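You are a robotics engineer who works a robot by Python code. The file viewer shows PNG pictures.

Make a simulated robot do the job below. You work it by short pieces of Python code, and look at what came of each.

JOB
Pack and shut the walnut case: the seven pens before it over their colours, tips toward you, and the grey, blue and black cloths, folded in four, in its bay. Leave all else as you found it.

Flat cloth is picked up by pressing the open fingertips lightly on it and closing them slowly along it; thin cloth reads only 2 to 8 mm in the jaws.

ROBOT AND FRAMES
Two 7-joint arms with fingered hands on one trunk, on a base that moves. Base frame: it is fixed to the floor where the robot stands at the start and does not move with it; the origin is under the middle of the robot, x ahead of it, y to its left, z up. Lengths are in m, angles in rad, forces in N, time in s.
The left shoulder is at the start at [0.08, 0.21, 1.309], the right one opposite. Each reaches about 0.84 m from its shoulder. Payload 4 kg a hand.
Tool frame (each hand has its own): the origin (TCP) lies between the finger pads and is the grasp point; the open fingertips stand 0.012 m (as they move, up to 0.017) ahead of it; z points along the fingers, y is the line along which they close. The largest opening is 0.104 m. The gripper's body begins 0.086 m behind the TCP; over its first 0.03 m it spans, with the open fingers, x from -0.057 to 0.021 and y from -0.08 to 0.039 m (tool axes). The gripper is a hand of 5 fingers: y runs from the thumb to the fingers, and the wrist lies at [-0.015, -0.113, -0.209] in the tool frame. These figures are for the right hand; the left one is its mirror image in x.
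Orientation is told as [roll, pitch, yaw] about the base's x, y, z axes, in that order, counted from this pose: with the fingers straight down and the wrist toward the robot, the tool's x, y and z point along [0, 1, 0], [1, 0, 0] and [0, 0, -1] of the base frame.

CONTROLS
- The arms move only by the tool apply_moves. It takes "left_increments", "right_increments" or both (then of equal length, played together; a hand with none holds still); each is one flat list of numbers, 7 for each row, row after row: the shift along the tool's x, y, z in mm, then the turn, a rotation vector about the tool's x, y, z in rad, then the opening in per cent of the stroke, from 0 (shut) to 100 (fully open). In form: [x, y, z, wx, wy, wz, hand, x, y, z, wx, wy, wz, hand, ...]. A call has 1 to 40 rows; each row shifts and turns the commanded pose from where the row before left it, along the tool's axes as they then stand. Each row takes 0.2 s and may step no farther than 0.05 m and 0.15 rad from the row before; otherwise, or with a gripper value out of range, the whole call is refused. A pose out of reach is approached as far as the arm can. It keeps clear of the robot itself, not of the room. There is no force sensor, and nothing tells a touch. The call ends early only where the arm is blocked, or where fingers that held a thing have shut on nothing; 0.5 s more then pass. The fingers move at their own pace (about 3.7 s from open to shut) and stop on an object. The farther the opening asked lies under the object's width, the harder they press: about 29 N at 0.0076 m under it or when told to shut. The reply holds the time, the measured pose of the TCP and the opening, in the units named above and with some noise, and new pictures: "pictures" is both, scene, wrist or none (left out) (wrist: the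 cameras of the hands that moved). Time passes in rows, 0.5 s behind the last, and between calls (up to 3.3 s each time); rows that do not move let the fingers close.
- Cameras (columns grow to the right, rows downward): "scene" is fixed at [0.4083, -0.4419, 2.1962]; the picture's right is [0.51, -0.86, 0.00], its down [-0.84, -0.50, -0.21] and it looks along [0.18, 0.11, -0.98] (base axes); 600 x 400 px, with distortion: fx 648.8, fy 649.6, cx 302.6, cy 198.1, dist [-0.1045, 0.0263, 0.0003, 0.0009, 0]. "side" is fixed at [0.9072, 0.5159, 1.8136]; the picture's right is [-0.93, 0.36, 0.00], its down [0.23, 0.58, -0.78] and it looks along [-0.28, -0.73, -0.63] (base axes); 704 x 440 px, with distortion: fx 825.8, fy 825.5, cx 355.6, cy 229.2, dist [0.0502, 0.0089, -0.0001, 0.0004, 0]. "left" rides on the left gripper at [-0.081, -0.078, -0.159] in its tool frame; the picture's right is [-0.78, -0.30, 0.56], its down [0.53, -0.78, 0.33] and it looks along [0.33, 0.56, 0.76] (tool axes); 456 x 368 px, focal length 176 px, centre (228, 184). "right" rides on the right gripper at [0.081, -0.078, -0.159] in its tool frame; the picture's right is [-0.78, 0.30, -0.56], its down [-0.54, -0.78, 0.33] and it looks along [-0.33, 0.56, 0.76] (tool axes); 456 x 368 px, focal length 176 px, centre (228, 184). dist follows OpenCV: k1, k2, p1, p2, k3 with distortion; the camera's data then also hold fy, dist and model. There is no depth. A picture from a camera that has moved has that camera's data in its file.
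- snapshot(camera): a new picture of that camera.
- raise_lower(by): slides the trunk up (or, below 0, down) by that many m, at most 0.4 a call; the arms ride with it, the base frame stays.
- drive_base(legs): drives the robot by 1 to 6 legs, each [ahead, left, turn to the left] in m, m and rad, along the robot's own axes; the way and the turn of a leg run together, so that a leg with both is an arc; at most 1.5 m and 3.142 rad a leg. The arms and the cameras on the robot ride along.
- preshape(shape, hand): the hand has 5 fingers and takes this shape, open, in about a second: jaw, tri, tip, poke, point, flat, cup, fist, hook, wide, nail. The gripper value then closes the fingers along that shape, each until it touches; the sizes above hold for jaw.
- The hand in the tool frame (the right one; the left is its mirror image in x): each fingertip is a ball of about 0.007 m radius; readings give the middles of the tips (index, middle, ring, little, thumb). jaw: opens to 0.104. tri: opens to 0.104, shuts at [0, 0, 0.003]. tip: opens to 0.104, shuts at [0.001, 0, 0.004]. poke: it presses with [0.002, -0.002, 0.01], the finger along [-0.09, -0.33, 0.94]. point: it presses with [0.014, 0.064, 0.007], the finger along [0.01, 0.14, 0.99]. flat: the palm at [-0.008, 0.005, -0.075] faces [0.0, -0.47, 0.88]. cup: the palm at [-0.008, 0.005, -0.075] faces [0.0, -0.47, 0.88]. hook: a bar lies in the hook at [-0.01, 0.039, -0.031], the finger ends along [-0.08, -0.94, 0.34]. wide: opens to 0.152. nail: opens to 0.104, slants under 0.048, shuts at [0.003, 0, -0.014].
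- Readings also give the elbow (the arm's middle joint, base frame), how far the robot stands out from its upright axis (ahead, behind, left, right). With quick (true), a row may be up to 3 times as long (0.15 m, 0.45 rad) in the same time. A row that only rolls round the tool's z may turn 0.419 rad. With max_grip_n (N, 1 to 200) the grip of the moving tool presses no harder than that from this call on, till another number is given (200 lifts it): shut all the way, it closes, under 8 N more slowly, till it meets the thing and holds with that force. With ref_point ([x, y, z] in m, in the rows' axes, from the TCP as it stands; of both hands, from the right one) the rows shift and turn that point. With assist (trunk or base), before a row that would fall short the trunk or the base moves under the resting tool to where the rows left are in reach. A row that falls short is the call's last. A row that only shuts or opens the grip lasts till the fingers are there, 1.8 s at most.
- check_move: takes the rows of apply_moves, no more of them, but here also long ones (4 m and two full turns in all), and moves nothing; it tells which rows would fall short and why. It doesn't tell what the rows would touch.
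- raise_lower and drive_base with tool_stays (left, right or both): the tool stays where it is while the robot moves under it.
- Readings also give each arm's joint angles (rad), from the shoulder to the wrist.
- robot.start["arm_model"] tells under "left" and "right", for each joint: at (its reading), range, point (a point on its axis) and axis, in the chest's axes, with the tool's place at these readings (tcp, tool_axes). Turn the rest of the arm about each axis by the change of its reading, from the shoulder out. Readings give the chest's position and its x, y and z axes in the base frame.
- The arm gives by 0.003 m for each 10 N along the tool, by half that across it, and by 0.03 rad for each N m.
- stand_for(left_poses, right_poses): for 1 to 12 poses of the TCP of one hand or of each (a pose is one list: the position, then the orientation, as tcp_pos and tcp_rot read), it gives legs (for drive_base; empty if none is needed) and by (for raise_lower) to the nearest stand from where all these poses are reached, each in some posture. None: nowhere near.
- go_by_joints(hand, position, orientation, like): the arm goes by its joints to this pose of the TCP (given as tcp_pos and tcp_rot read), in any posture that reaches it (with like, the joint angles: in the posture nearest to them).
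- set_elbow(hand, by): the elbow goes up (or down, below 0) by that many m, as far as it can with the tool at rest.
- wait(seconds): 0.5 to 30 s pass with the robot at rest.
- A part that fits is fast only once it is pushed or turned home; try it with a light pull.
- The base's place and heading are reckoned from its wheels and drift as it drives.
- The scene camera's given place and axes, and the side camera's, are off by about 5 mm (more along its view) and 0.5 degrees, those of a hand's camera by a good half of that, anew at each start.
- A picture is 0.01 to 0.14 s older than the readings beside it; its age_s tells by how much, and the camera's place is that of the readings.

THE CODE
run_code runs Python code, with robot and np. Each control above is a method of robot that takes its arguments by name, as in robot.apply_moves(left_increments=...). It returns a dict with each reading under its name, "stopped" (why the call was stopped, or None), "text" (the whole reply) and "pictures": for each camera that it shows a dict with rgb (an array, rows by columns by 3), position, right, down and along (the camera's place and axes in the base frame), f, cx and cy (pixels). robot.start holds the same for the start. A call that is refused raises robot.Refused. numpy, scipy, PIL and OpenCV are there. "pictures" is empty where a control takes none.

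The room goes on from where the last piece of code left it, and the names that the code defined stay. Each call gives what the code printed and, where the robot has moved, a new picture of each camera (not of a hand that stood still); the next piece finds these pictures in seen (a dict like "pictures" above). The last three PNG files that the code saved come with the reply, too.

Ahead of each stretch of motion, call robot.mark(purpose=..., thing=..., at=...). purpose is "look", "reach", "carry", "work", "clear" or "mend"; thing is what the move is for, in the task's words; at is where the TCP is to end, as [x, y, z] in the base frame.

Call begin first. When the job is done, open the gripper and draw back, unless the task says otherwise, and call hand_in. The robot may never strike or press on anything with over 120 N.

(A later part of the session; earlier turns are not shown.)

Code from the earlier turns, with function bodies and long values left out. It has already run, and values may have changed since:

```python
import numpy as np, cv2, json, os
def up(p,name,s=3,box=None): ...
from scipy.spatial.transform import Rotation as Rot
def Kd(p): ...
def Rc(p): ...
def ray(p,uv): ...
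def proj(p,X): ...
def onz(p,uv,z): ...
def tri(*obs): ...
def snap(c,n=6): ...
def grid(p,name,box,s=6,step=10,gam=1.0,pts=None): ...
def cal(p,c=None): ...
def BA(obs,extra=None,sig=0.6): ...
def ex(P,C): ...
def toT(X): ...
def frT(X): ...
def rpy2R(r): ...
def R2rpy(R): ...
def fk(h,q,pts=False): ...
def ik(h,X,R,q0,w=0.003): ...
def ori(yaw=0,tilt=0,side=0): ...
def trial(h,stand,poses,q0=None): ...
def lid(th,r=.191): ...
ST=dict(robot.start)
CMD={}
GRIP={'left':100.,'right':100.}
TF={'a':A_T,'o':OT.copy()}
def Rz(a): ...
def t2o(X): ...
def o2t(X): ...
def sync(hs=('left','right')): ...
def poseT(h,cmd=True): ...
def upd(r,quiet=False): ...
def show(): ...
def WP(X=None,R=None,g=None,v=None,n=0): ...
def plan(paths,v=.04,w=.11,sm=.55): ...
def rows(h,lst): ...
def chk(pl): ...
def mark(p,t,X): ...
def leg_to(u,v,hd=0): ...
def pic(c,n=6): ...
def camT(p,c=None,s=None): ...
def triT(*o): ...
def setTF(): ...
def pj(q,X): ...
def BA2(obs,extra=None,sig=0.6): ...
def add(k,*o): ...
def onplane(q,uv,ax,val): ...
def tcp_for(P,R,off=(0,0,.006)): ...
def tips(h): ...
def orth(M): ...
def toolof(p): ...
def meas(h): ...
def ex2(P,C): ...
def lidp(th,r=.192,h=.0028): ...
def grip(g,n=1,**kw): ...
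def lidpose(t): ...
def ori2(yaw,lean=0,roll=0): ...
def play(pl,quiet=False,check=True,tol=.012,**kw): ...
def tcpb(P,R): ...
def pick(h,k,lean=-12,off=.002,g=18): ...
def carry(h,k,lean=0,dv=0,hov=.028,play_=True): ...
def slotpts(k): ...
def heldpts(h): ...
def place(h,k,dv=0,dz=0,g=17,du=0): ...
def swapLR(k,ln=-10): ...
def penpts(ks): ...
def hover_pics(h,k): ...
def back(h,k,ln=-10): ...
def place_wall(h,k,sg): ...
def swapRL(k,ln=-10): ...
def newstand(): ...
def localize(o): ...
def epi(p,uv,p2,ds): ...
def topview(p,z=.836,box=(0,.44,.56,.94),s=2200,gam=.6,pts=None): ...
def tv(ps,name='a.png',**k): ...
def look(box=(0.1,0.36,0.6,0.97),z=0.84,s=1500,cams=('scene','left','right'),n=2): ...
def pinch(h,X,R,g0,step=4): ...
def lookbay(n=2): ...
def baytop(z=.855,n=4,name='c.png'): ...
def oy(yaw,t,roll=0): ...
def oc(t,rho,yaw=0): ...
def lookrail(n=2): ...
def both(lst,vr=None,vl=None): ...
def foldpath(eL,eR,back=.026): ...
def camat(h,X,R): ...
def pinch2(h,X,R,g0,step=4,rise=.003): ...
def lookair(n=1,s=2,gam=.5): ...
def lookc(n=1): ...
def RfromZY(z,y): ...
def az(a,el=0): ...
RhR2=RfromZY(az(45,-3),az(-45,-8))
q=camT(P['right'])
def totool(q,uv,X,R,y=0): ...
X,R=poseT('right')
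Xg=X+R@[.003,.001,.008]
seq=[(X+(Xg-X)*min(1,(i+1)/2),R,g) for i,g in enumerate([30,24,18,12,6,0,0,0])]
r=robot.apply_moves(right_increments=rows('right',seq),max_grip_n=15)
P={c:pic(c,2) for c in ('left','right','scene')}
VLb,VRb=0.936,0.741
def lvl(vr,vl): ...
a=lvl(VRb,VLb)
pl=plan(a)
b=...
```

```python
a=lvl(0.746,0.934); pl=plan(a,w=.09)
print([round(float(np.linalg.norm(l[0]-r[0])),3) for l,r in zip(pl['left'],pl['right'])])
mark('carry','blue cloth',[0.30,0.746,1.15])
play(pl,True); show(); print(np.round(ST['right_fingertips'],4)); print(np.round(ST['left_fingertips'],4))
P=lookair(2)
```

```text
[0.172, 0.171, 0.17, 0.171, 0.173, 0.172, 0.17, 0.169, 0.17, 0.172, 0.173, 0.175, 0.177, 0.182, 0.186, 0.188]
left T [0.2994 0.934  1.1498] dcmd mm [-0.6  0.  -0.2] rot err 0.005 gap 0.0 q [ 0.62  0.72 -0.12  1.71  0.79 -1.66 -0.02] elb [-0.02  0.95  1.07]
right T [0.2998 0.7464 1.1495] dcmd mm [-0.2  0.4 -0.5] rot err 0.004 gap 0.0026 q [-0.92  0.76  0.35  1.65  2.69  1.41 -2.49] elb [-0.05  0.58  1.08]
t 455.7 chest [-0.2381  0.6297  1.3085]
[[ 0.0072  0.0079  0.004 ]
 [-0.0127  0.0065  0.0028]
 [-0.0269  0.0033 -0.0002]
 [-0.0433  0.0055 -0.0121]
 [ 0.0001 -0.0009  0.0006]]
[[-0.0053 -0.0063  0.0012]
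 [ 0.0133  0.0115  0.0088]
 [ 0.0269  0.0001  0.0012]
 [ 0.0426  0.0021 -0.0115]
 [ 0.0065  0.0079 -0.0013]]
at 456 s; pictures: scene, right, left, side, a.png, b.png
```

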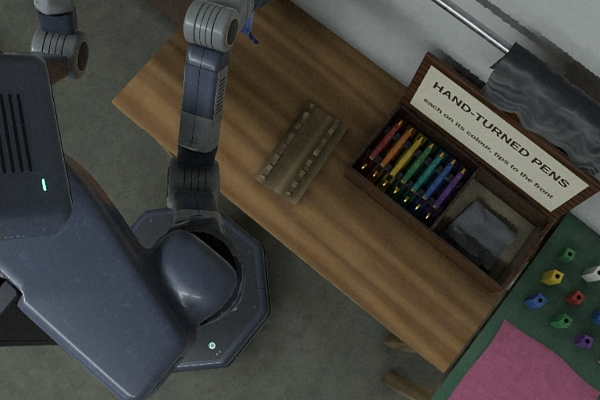

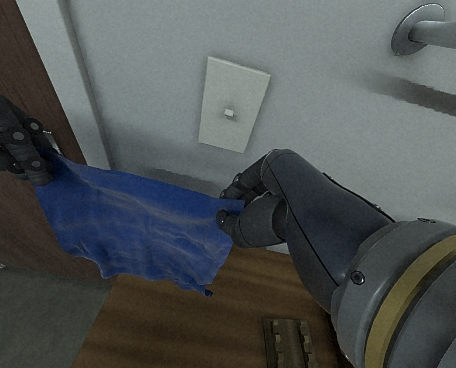

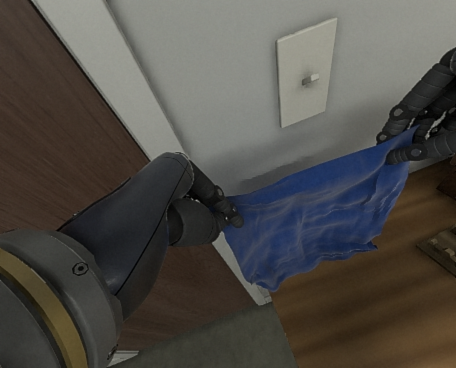

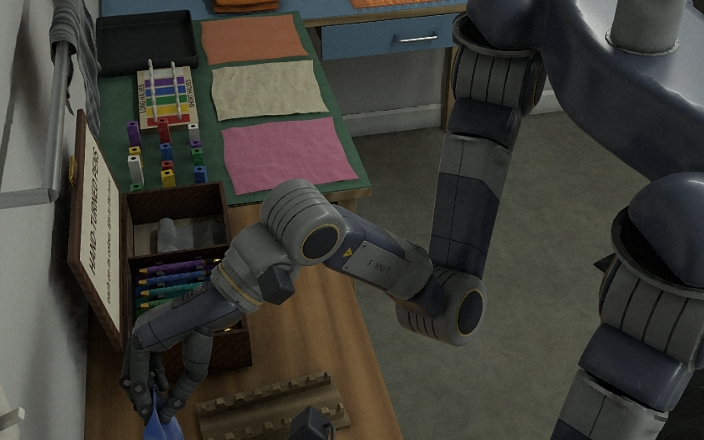

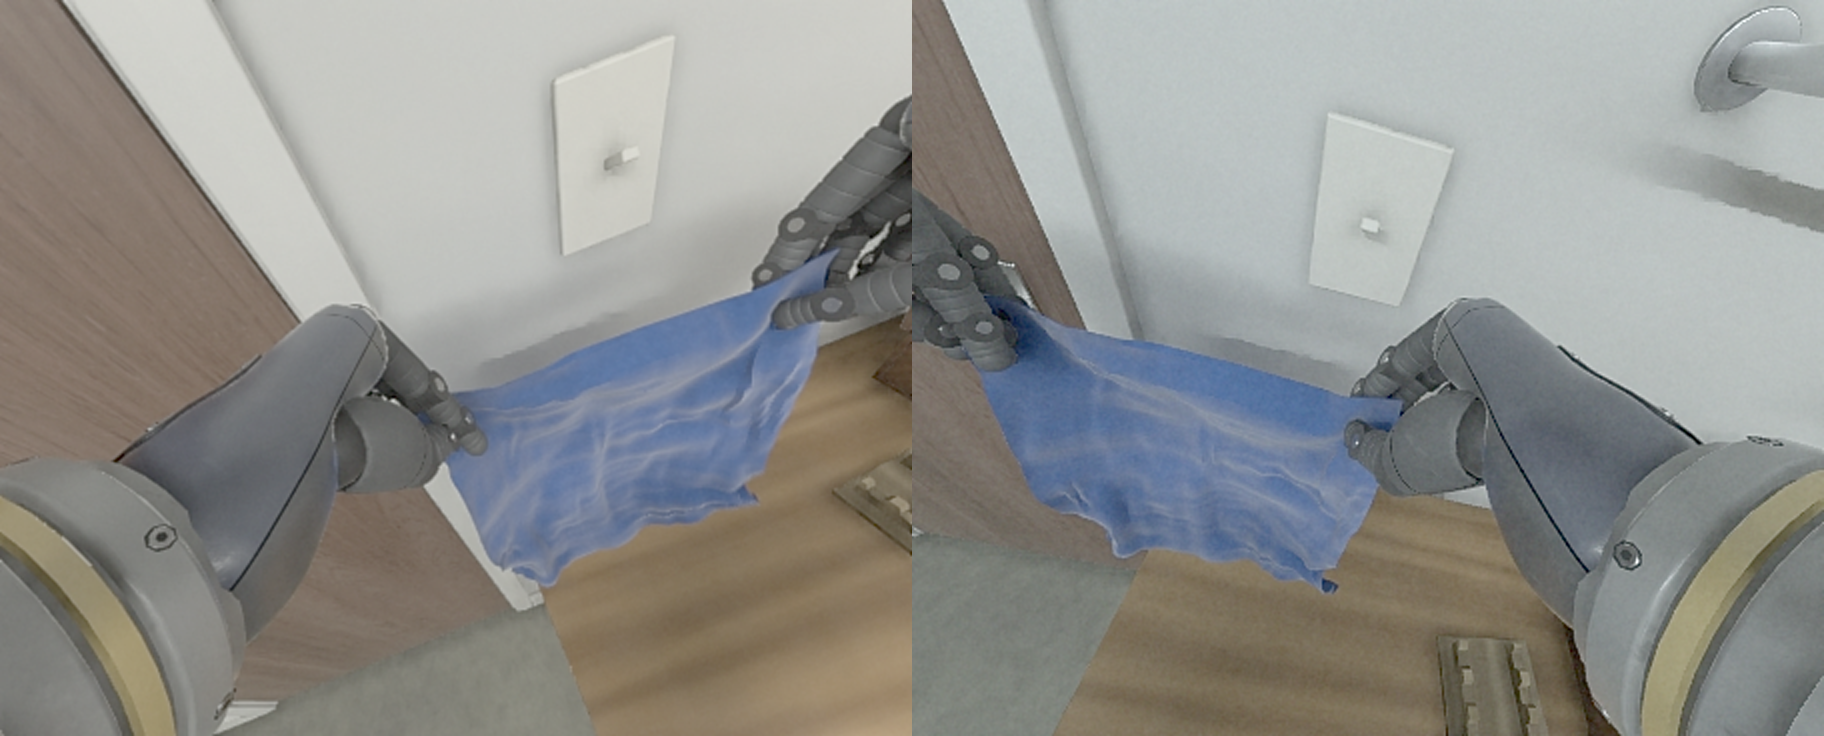

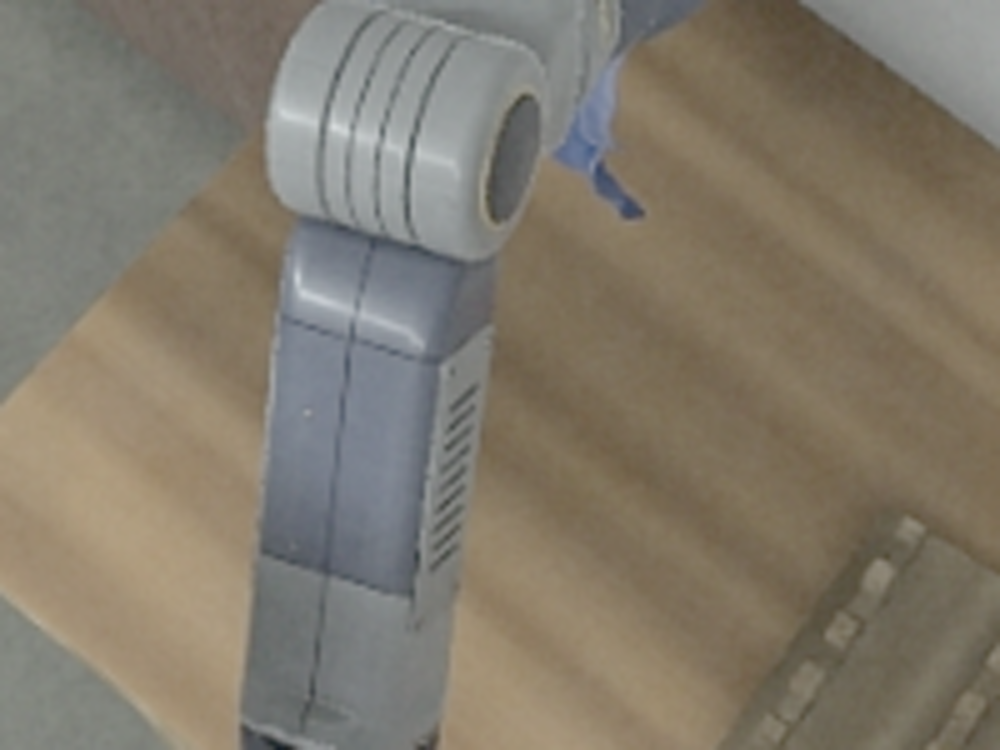

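```python
P={c:pic(c,3) for c in ('left','right','scene')}
grid(camT(P['right']),'a.png',(10,125,260,310),s=6,gam=.45)
grid(camT(P['left']),'b.png',(195,110,440,305),s=6,gam=.45)
```

```text
at 456 s; pictures: a.png, b.png
```

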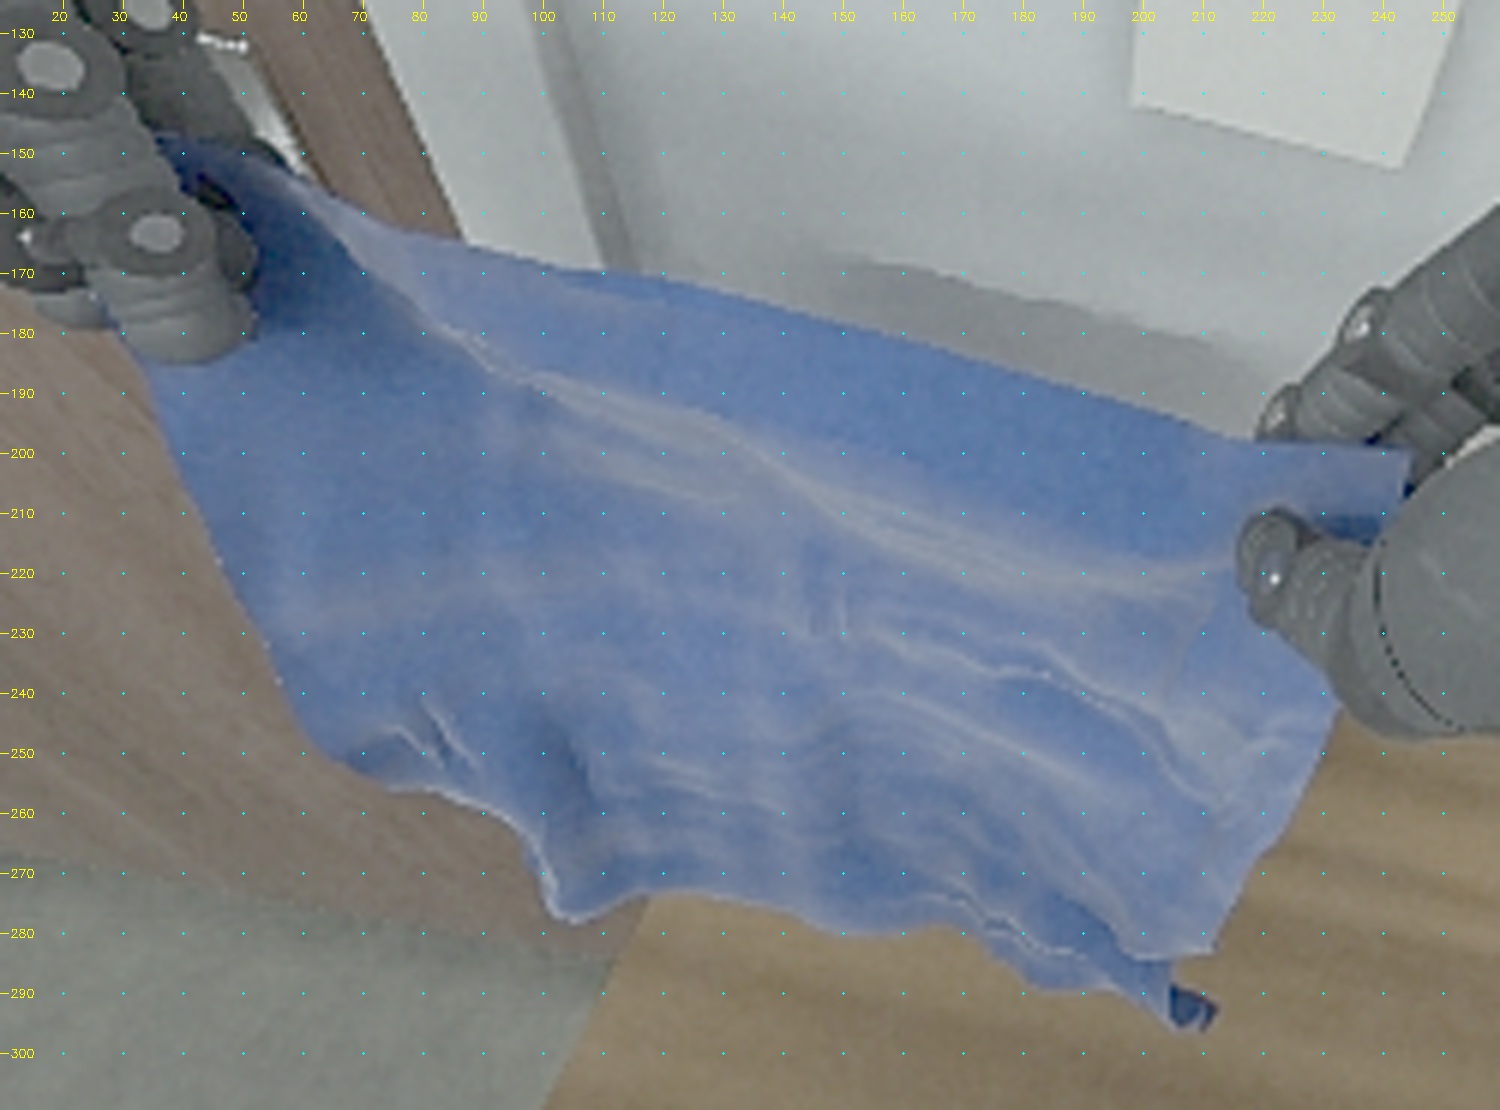

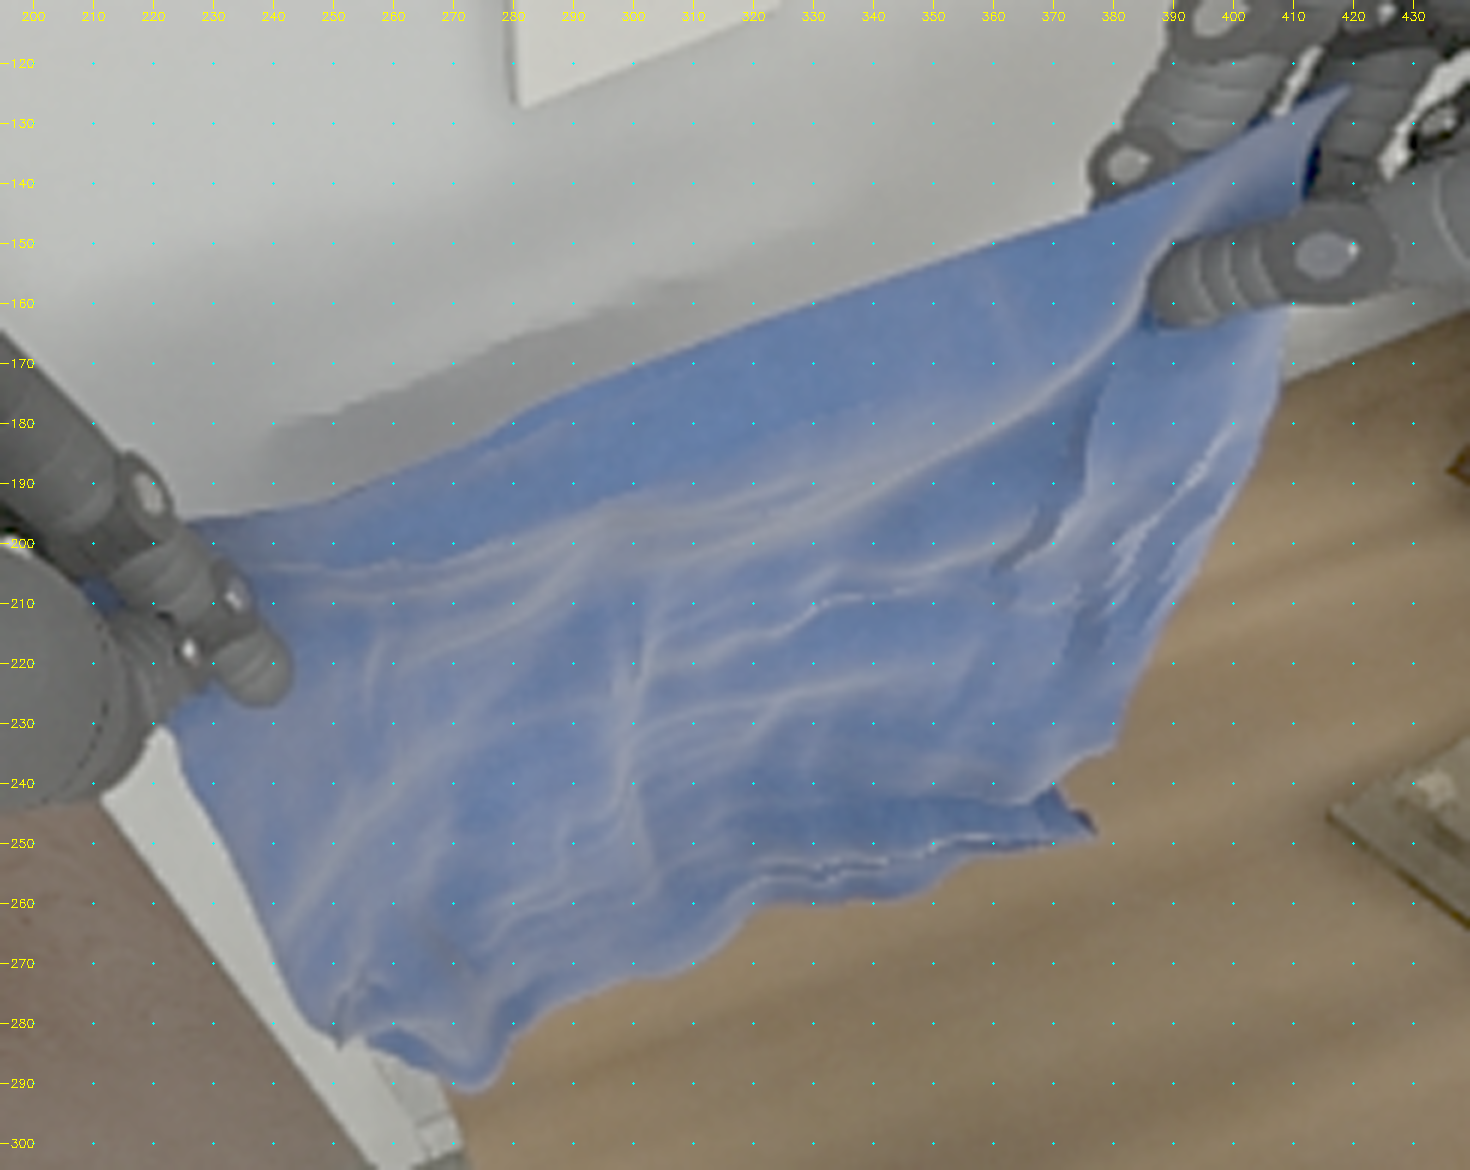

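```python
for n,a,b in [('TR',(244.5,199.7),(419,124)),('BR',(209,296),(377,248.5)),('Rbend',(211,283),(380,234)),('Bbump',(105,278),(274,291)),('BL',(76,256),(255,282)),('Lside',(63,250),(246,279))]:
    print(n,triT((P['right'],a),(P['left'],b)))
print('left edge')
for uv in [(224,234),(232,250),(240,266),(246,279),(251,284)]:
    print(uv); epi(P['left'],uv,[P['right']],[.22,.25,.28,.31,.34,.37,.40])
print('top')
for uv in [(228,196),(280,180),(330,160)]:
    print(uv); epi(P['left'],uv,[P['right']],[.19,.20,.21,.22,.23,.24])
```

```text
TR (array([0.3037, 0.7303, 1.179 ]), [array([-0.2,  0.7]), array([-0.3, -0.6])])
BR (array([0.2681, 0.7256, 0.9567]), [array([ 0.2, -0.9]), array([0.6, 0.7])])
Rbend (array([0.2753, 0.7307, 1.0015]), [array([ 0.1, -0.4]), array([0.3, 0.4])])
Bbump (array([0.2719, 0.9157, 0.9182]), [array([ 0.5, -0.9]), array([0.4, 0.9])])
BL (array([0.2752, 0.9401, 0.9981]), [array([ 0.5, -0.9]), array([0.3, 0.9])])
Lside (array([0.2758, 0.9504, 1.0179]), [array([ 1.3, -2.3]), array([0.8, 2.2])])
left edge
(224, 234)
[0.303 0.951 1.12 ] [[44.3, 187.4]]
[0.318 0.954 1.094] [[61.6, 191.3]]
[0.334 0.958 1.069] [[75.2, 194.4]]
[0.349 0.961 1.043] [[86.0, 196.9]]
[0.365 0.965 1.018] [[94.9, 198.9]]
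[0.38  0.968 0.992] [[102.3, 200.6]]
[0.396 0.972 0.967] [[108.6, 202.0]]
(232, 250)
[0.285 0.948 1.11 ] [[37.7, 205.1]]
[0.298 0.951 1.083] [[55.6, 209.1]]
[0.311 0.954 1.056] [[69.5, 212.2]]
[0.324 0.957 1.029] [[80.7, 214.6]]
[0.337 0.961 1.002] [[89.8, 216.7]]
[0.351 0.964 0.976] [[97.4, 218.4]]
[0.364 0.967 0.949] [[103.9, 219.8]]
(240, 266)
[0.268 0.945 1.102] [[29.9, 222.5]]
[0.279 0.948 1.074] [[48.5, 226.5]]
[0.289 0.951 1.046] [[62.9, 229.7]]
[0.3   0.954 1.018] [[74.5, 232.2]]
[0.311 0.956 0.99 ] [[84.0, 234.2]]
[0.322 0.959 0.962] [[91.9, 235.9]]
[0.332 0.962 0.934] [[98.5, 237.4]]
(246, 279)
[0.254 0.944 1.097] [[22.3, 236.2]]
[0.263 0.946 1.068] [[41.5, 240.3]]
[0.272 0.949 1.04 ] [[56.5, 243.5]]
[0.281 0.951 1.011] [[68.5, 246.0]]
[0.29  0.954 0.983] [[78.3, 248.1]]
[0.299 0.956 0.954] [[86.4, 249.8]]
[0.308 0.959 0.926] [[93.3, 251.3]]
(251, 284)
[0.249 0.94  1.095] [[21.5, 243.0]]
[0.257 0.942 1.066] [[41.0, 247.1]]
[0.265 0.944 1.037] [[56.2, 250.3]]
[0.273 0.946 1.008] [[68.3, 252.8]]
[0.281 0.948 0.98 ] [[78.3, 254.9]]
[0.289 0.951 0.951] [[86.5, 256.7]]
[0.297 0.953 0.922] [[93.5, 258.1]]
top
(228, 196)
[0.316 0.929 1.165] [[54.9, 153.2]]
[0.323 0.93  1.158] [[63.0, 155.1]]
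[0.33 0.93 1.15] [[70.2, 156.9]]
[0.337 0.93  1.143] [[76.8, 158.4]]
[0.343 0.93  1.136] [[82.8, 159.9]]
[0.35  0.931 1.128] [[88.3, 161.2]]
(280, 180)
[0.309 0.873 1.168] [[105.5, 169.6]]
[0.315 0.87  1.161] [[113.6, 171.5]]
[0.321 0.867 1.154] [[120.9, 173.2]]
[0.328 0.865 1.146] [[127.5, 174.8]]
[0.334 0.862 1.139] [[133.5, 176.2]]
[0.34  0.859 1.132] [[139.0, 177.5]]
(330, 160)
[0.297 0.828 1.183] [[142.5, 177.9]]
[0.303 0.823 1.177] [[151.3, 180.0]]
[0.308 0.818 1.17 ] [[159.2, 181.9]]
[0.314 0.813 1.164] [[166.4, 183.6]]
[0.32  0.808 1.157] [[172.9, 185.2]]
[0.325 0.803 1.151] [[178.9, 186.6]]
at 456 s; pictures: none, as the robot has not moved
```

```python
VLb,VRb=0.940,0.750
b=both([(0.33,1.11,5,23,.02),(0.348,1.08,0,21,.012),(0.340,1.060,0,20,.008),(0.285,1.022,5,20,.014),(0.20,0.957,15,20,.018),(0.115,0.895,25,20,.016)],VRb,VLb)
pl=plan(b); chk(pl)
mark('work','blue cloth',[0.115,VRb,0.895])
play(pl,True); show()
P=look(box=(0.04,0.42,0.66,1.02),z=0.838,s=1500)
```

```text
28 rows: every row is in reach
left fingertips at the last pose, as now bent (base frame): [[0.742, 0.17, 0.892], [0.766, 0.18, 0.887], [0.757, 0.198, 0.885], [0.759, 0.217, 0.892], [0.757, 0.179, 0.897]]
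right fingertips at the last pose, as now bent (base frame): [[0.727, -0.009, 0.897], [0.723, -0.025, 0.892], [0.715, -0.039, 0.887], [0.708, -0.057, 0.893], [0.716, -0.013, 0.894]]
left T [0.1142 0.9403 0.8956] dcmd mm [-0.8  0.3  0.6] rot err 0.003 gap 0.0 q [ 0.98 -0.25  0.07  1.75  1.15 -1.36 -1.21] elb [-0.22  0.76  1.02]
right T [0.1143 0.7501 0.8955] dcmd mm [-0.7  0.1  0.5] rot err 0.002 gap 0.0013 q [-1.35 -0.    0.07  1.55  2.04  1.16 -1.4 ] elb [-0.16  0.4   1.01]
t 462.5 chest [-0.2398  0.6289  1.3089]
at 462 s; pictures: scene, right, left, side, a.png, b.png
```

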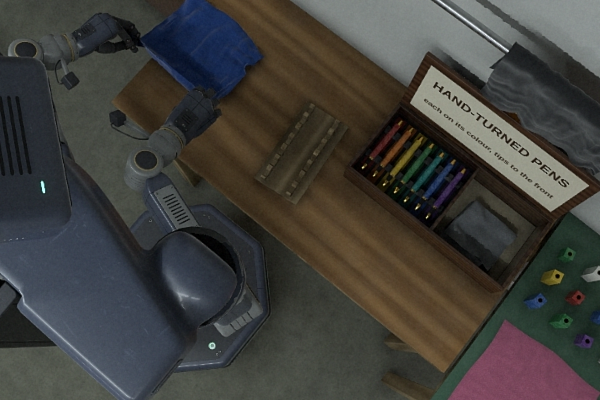

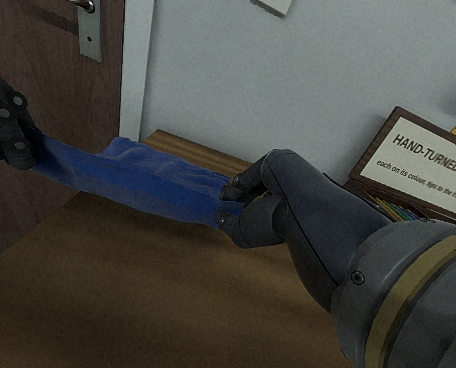

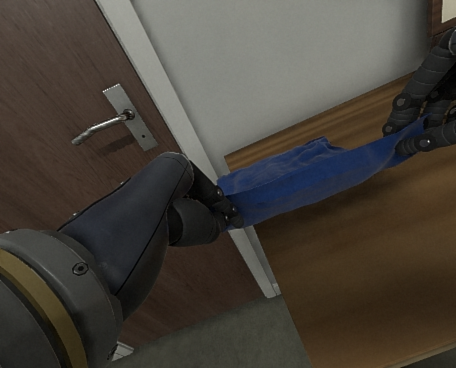

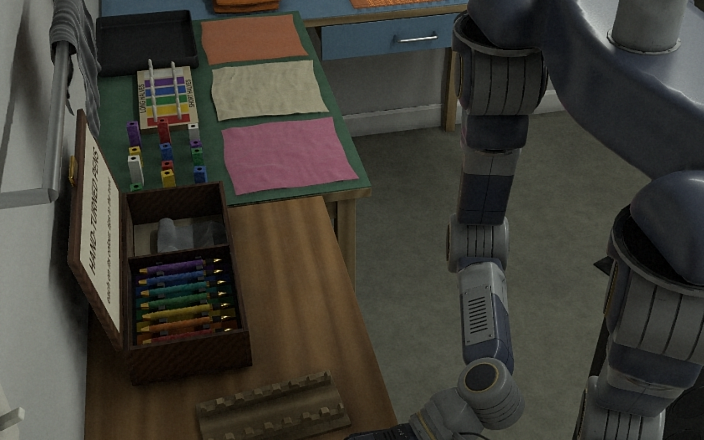

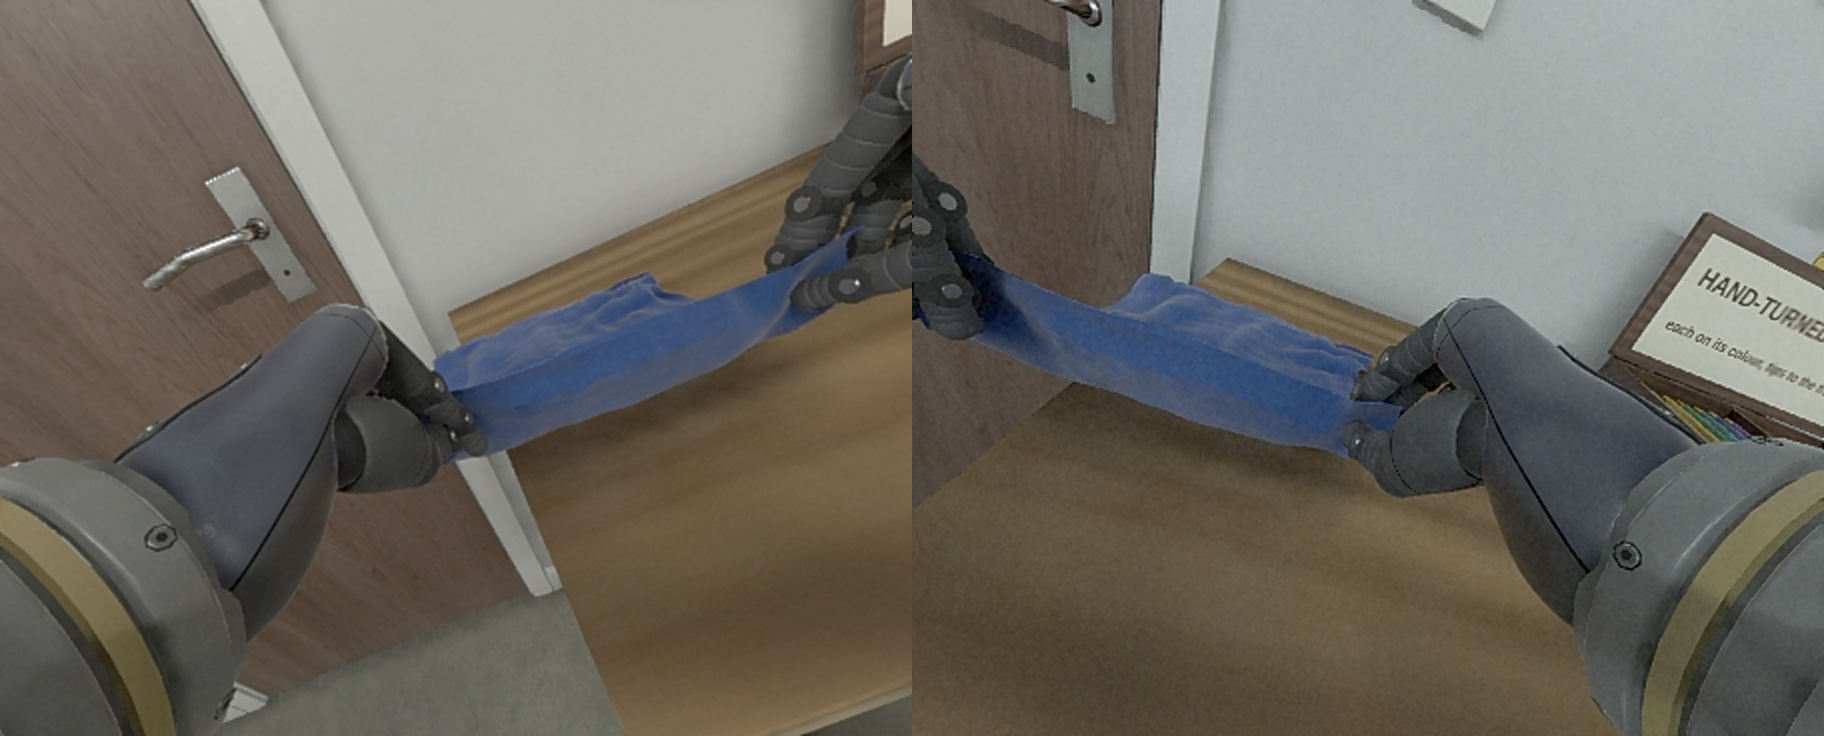

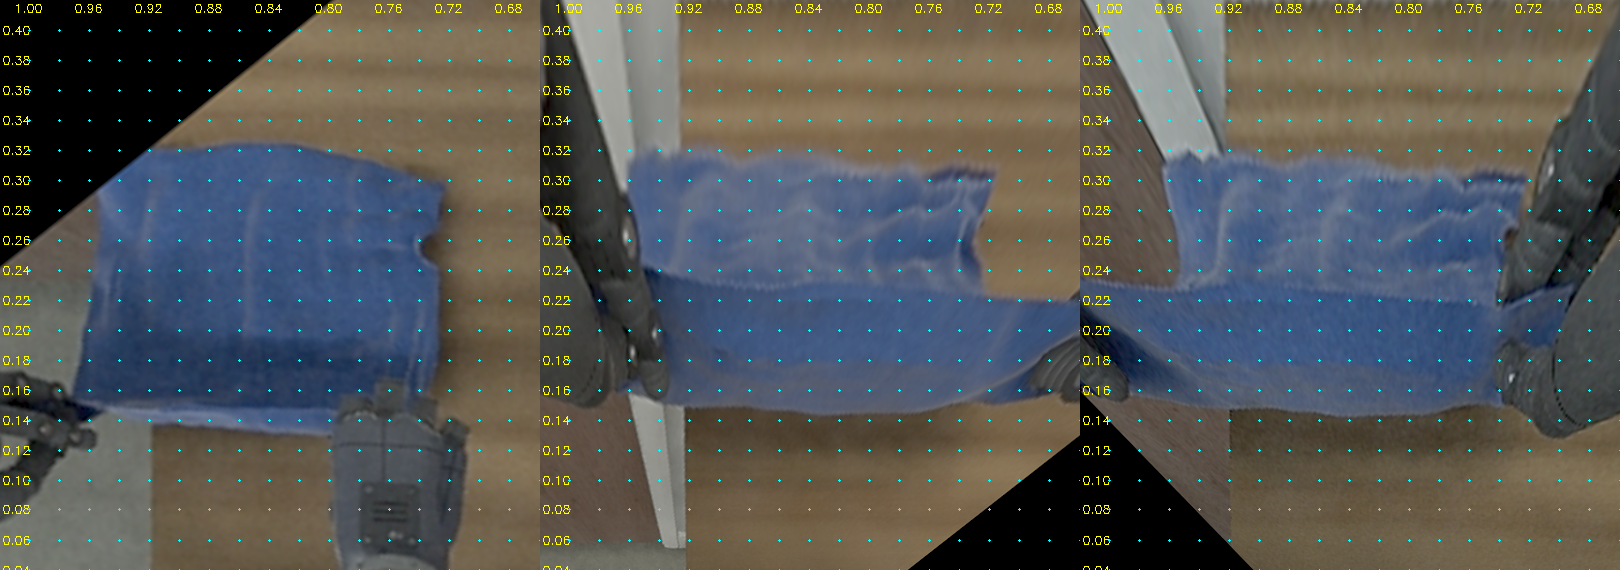

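```python
P={c:pic(c,4) for c in ('left','right','scene')}
grid(camT(P['scene']),'a.png',(130,0,280,110),s=8,gam=.5)
grid(camT(P['left']),'b.png',(205,120,365,215),s=8,gam=.5)
grid(camT(P['right']),'c.png',(85,125,245,215),s=8,gam=.45)
```

```text
at 462 s; pictures: a.png, b.png, c.png
```

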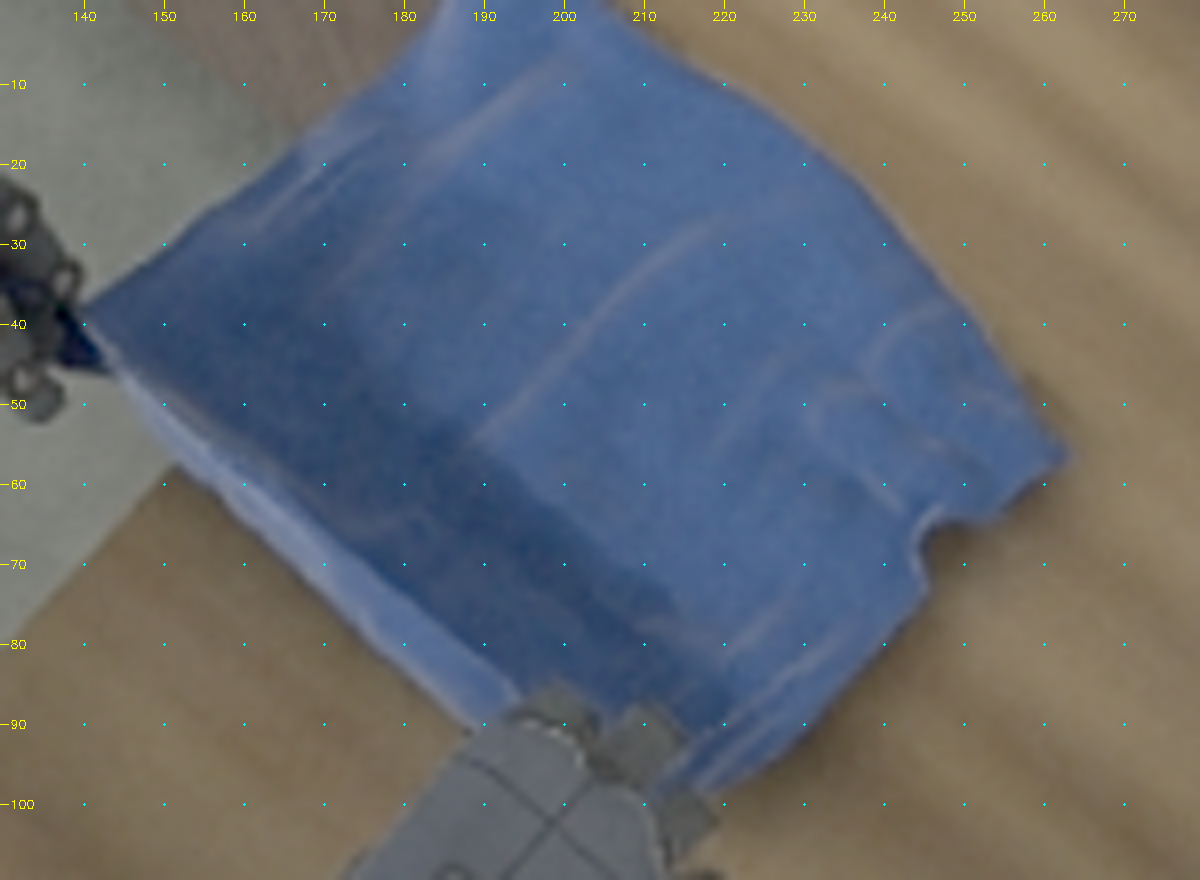

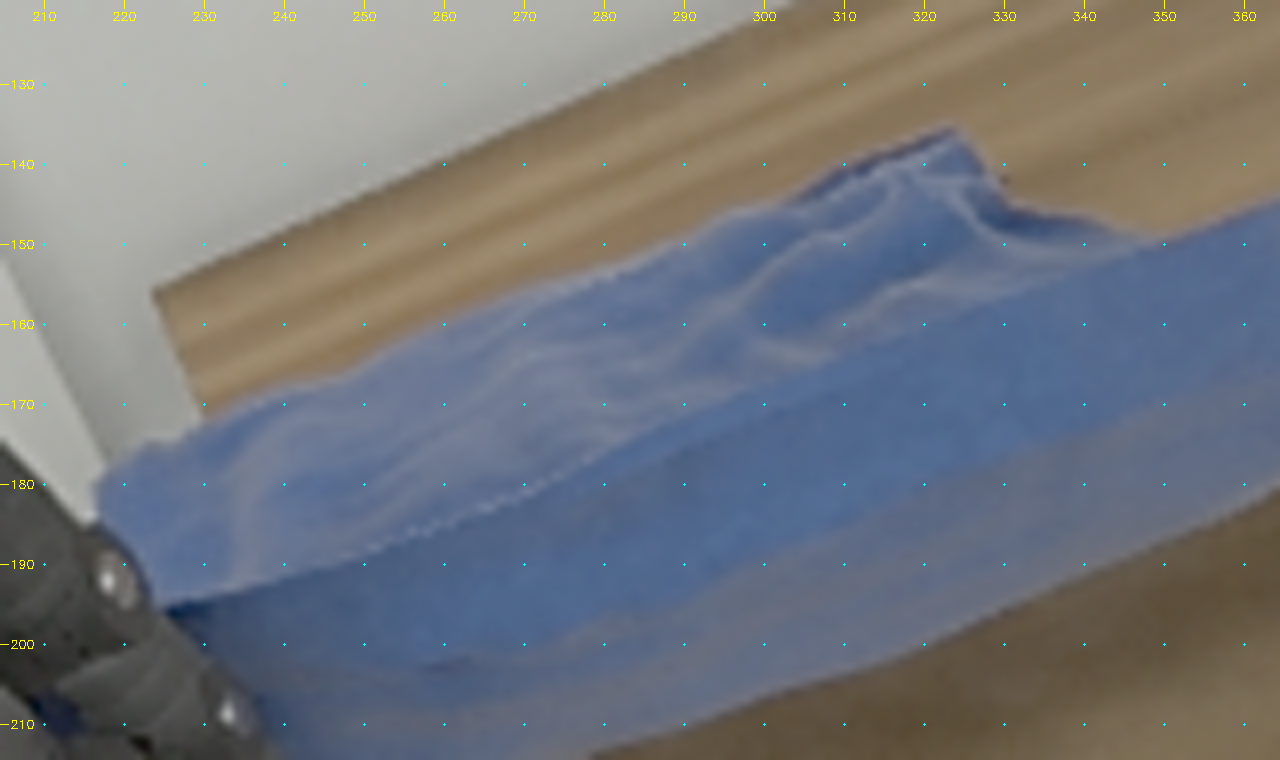

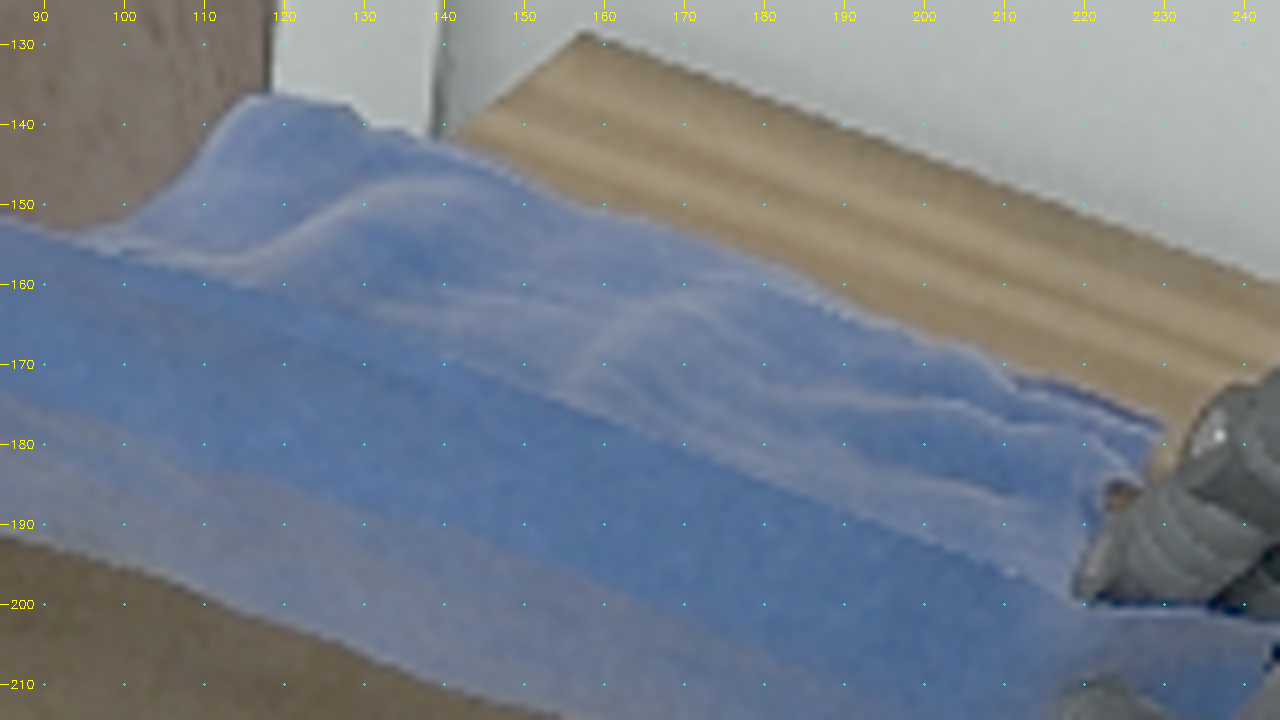

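```python
pl=plan(foldpath((0.320,0.940),(0.306,0.749),back=.016)); chk(pl)
mark('work','blue cloth',[0.29,0.749,0.861])
play(pl,True); show()
P=look(box=(0.12,0.40,0.68,1.0),z=0.84,s=1700)
```

```text
17 rows: every row is in reach
left fingertips at the last pose, as now bent (base frame): [[0.929, 0.138, 0.863], [0.941, 0.152, 0.844], [0.935, 0.169, 0.853], [0.943, 0.186, 0.86], [0.942, 0.148, 0.857]]
right fingertips at the last pose, as now bent (base frame): [[0.898, -0.039, 0.855], [0.89, -0.054, 0.852], [0.881, -0.068, 0.853], [0.881, -0.087, 0.859], [0.888, -0.043, 0.861]]
left T [0.304  0.9403 0.8611] dcmd mm [0.  0.3 0.1] rot err 0.006 gap 0.0 q [ 0.47  0.7  -0.29  0.92  0.44 -1.41 -0.12] elb [-0.01  0.93  1.06]
right T [0.2898 0.7499 0.861 ] dcmd mm [-0.2  0.9  0. ] rot err 0.005 gap 0.0013 q [-0.84  0.85  0.77  0.79  2.69  1.2  -2.59] elb [-0.03  0.59  1.1 ]
t 466.3 chest [-0.2375  0.6299  1.3077]
at 466 s; pictures: scene, right, left, side, a.png, b.png
```

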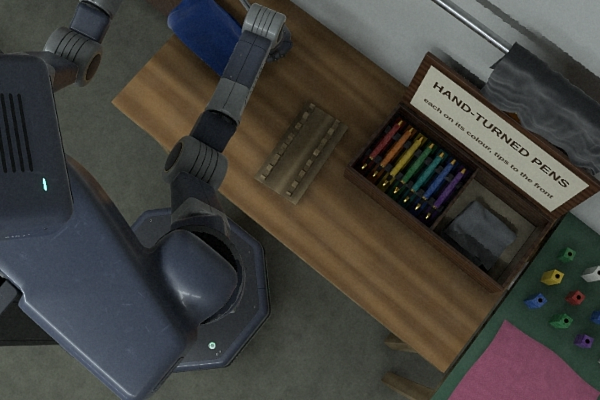

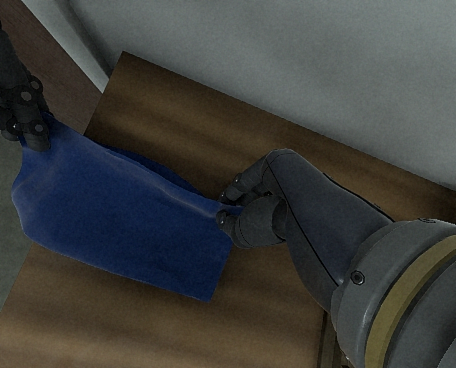

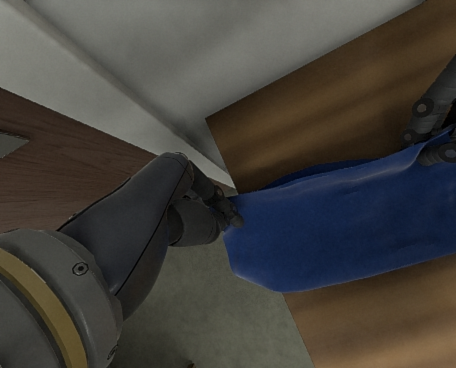

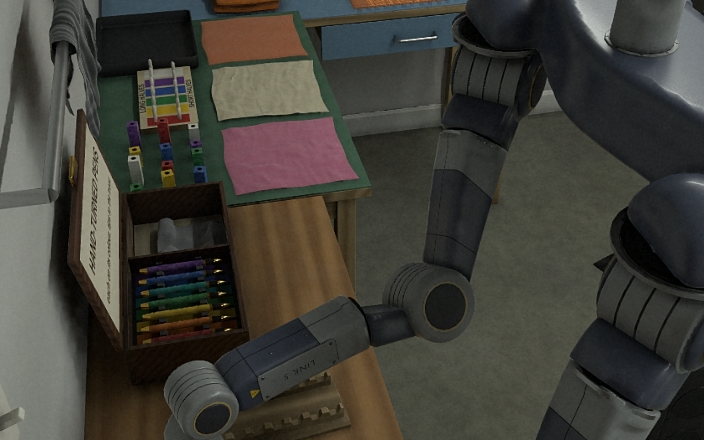

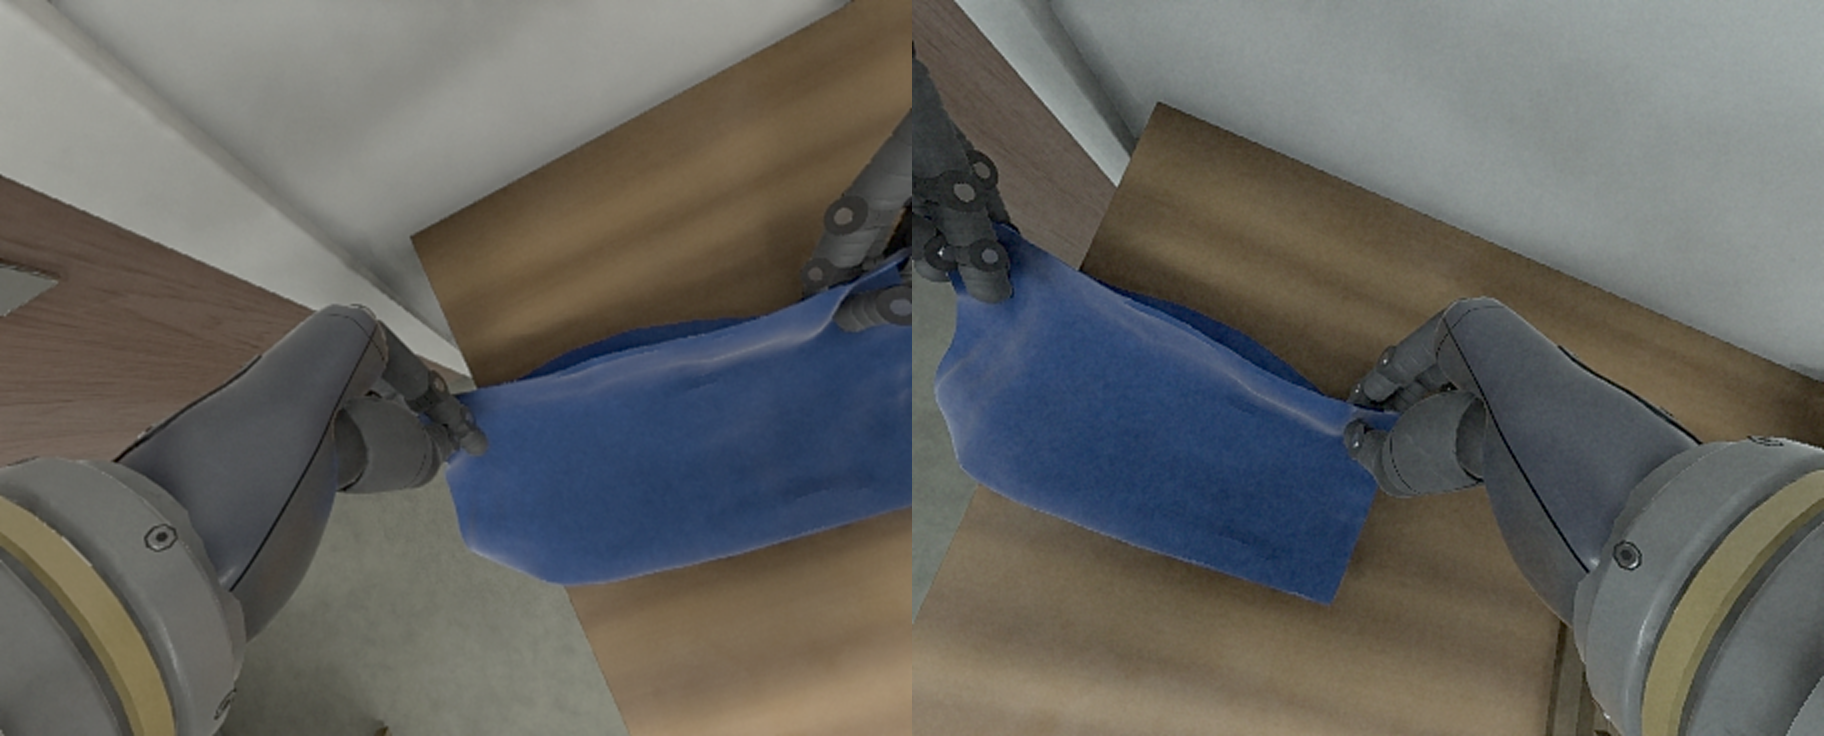

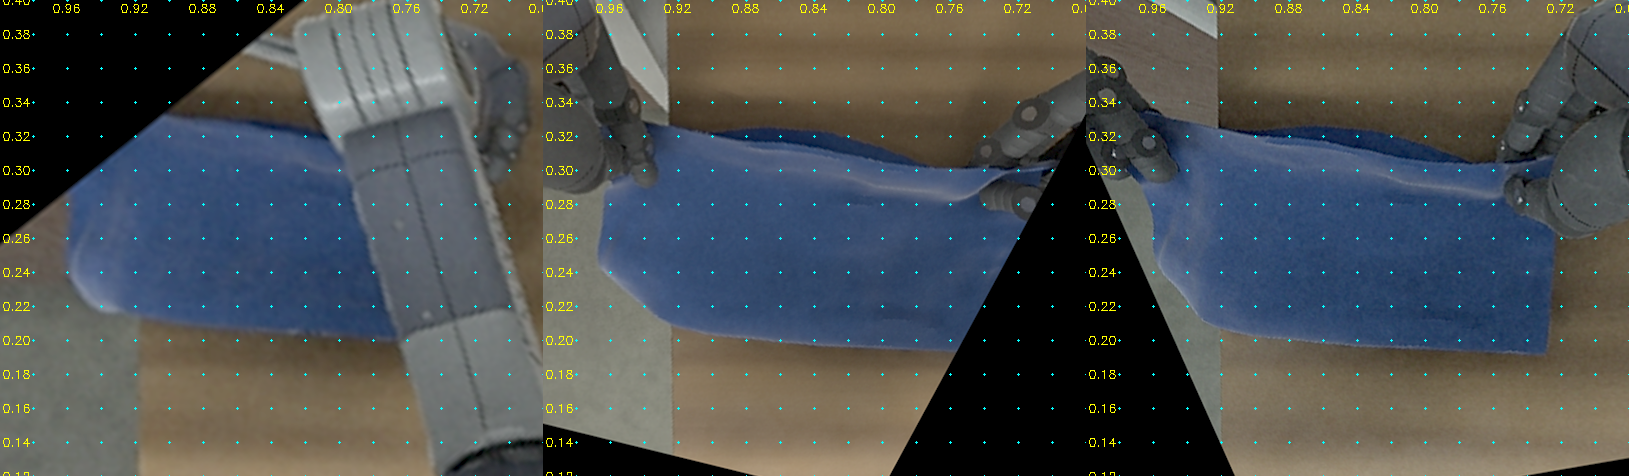

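```python
P={c:pic(c,4) for c in ('left','right','scene')}
grid(camT(P['scene']),'a.png',(150,0,230,70),s=12,gam=.45)
grid(camT(P['left']),'b.png',(200,180,320,305),s=8,gam=.4)
grid(camT(P['right']),'c.png',(0,100,120,270),s=6,gam=.4)
print(camT(P['left'])['position'],camT(P['right'])['position'])
epi(P['left'],(233,273),[P['right'],P['scene']],[.17,.19,.21,.23,.25])
```

```text
[0.3088 0.9042 1.0491] [0.2977 0.7837 1.0531]
[0.261 0.951 0.893] [[-43.4, 172.4], [172.8, -1.7]]
[0.255 0.957 0.875] [[-25.1, 179.8], [170.8, 2.8]]
[0.25  0.962 0.856] [[-10.5, 185.7], [168.9, 7.1]]
[0.244 0.968 0.838] [[1.4, 190.4], [167.0, 11.4]]
[0.238 0.974 0.82 ] [[11.3, 194.4], [165.1, 15.5]]
at 466 s; pictures: a.png, b.png, c.png
```

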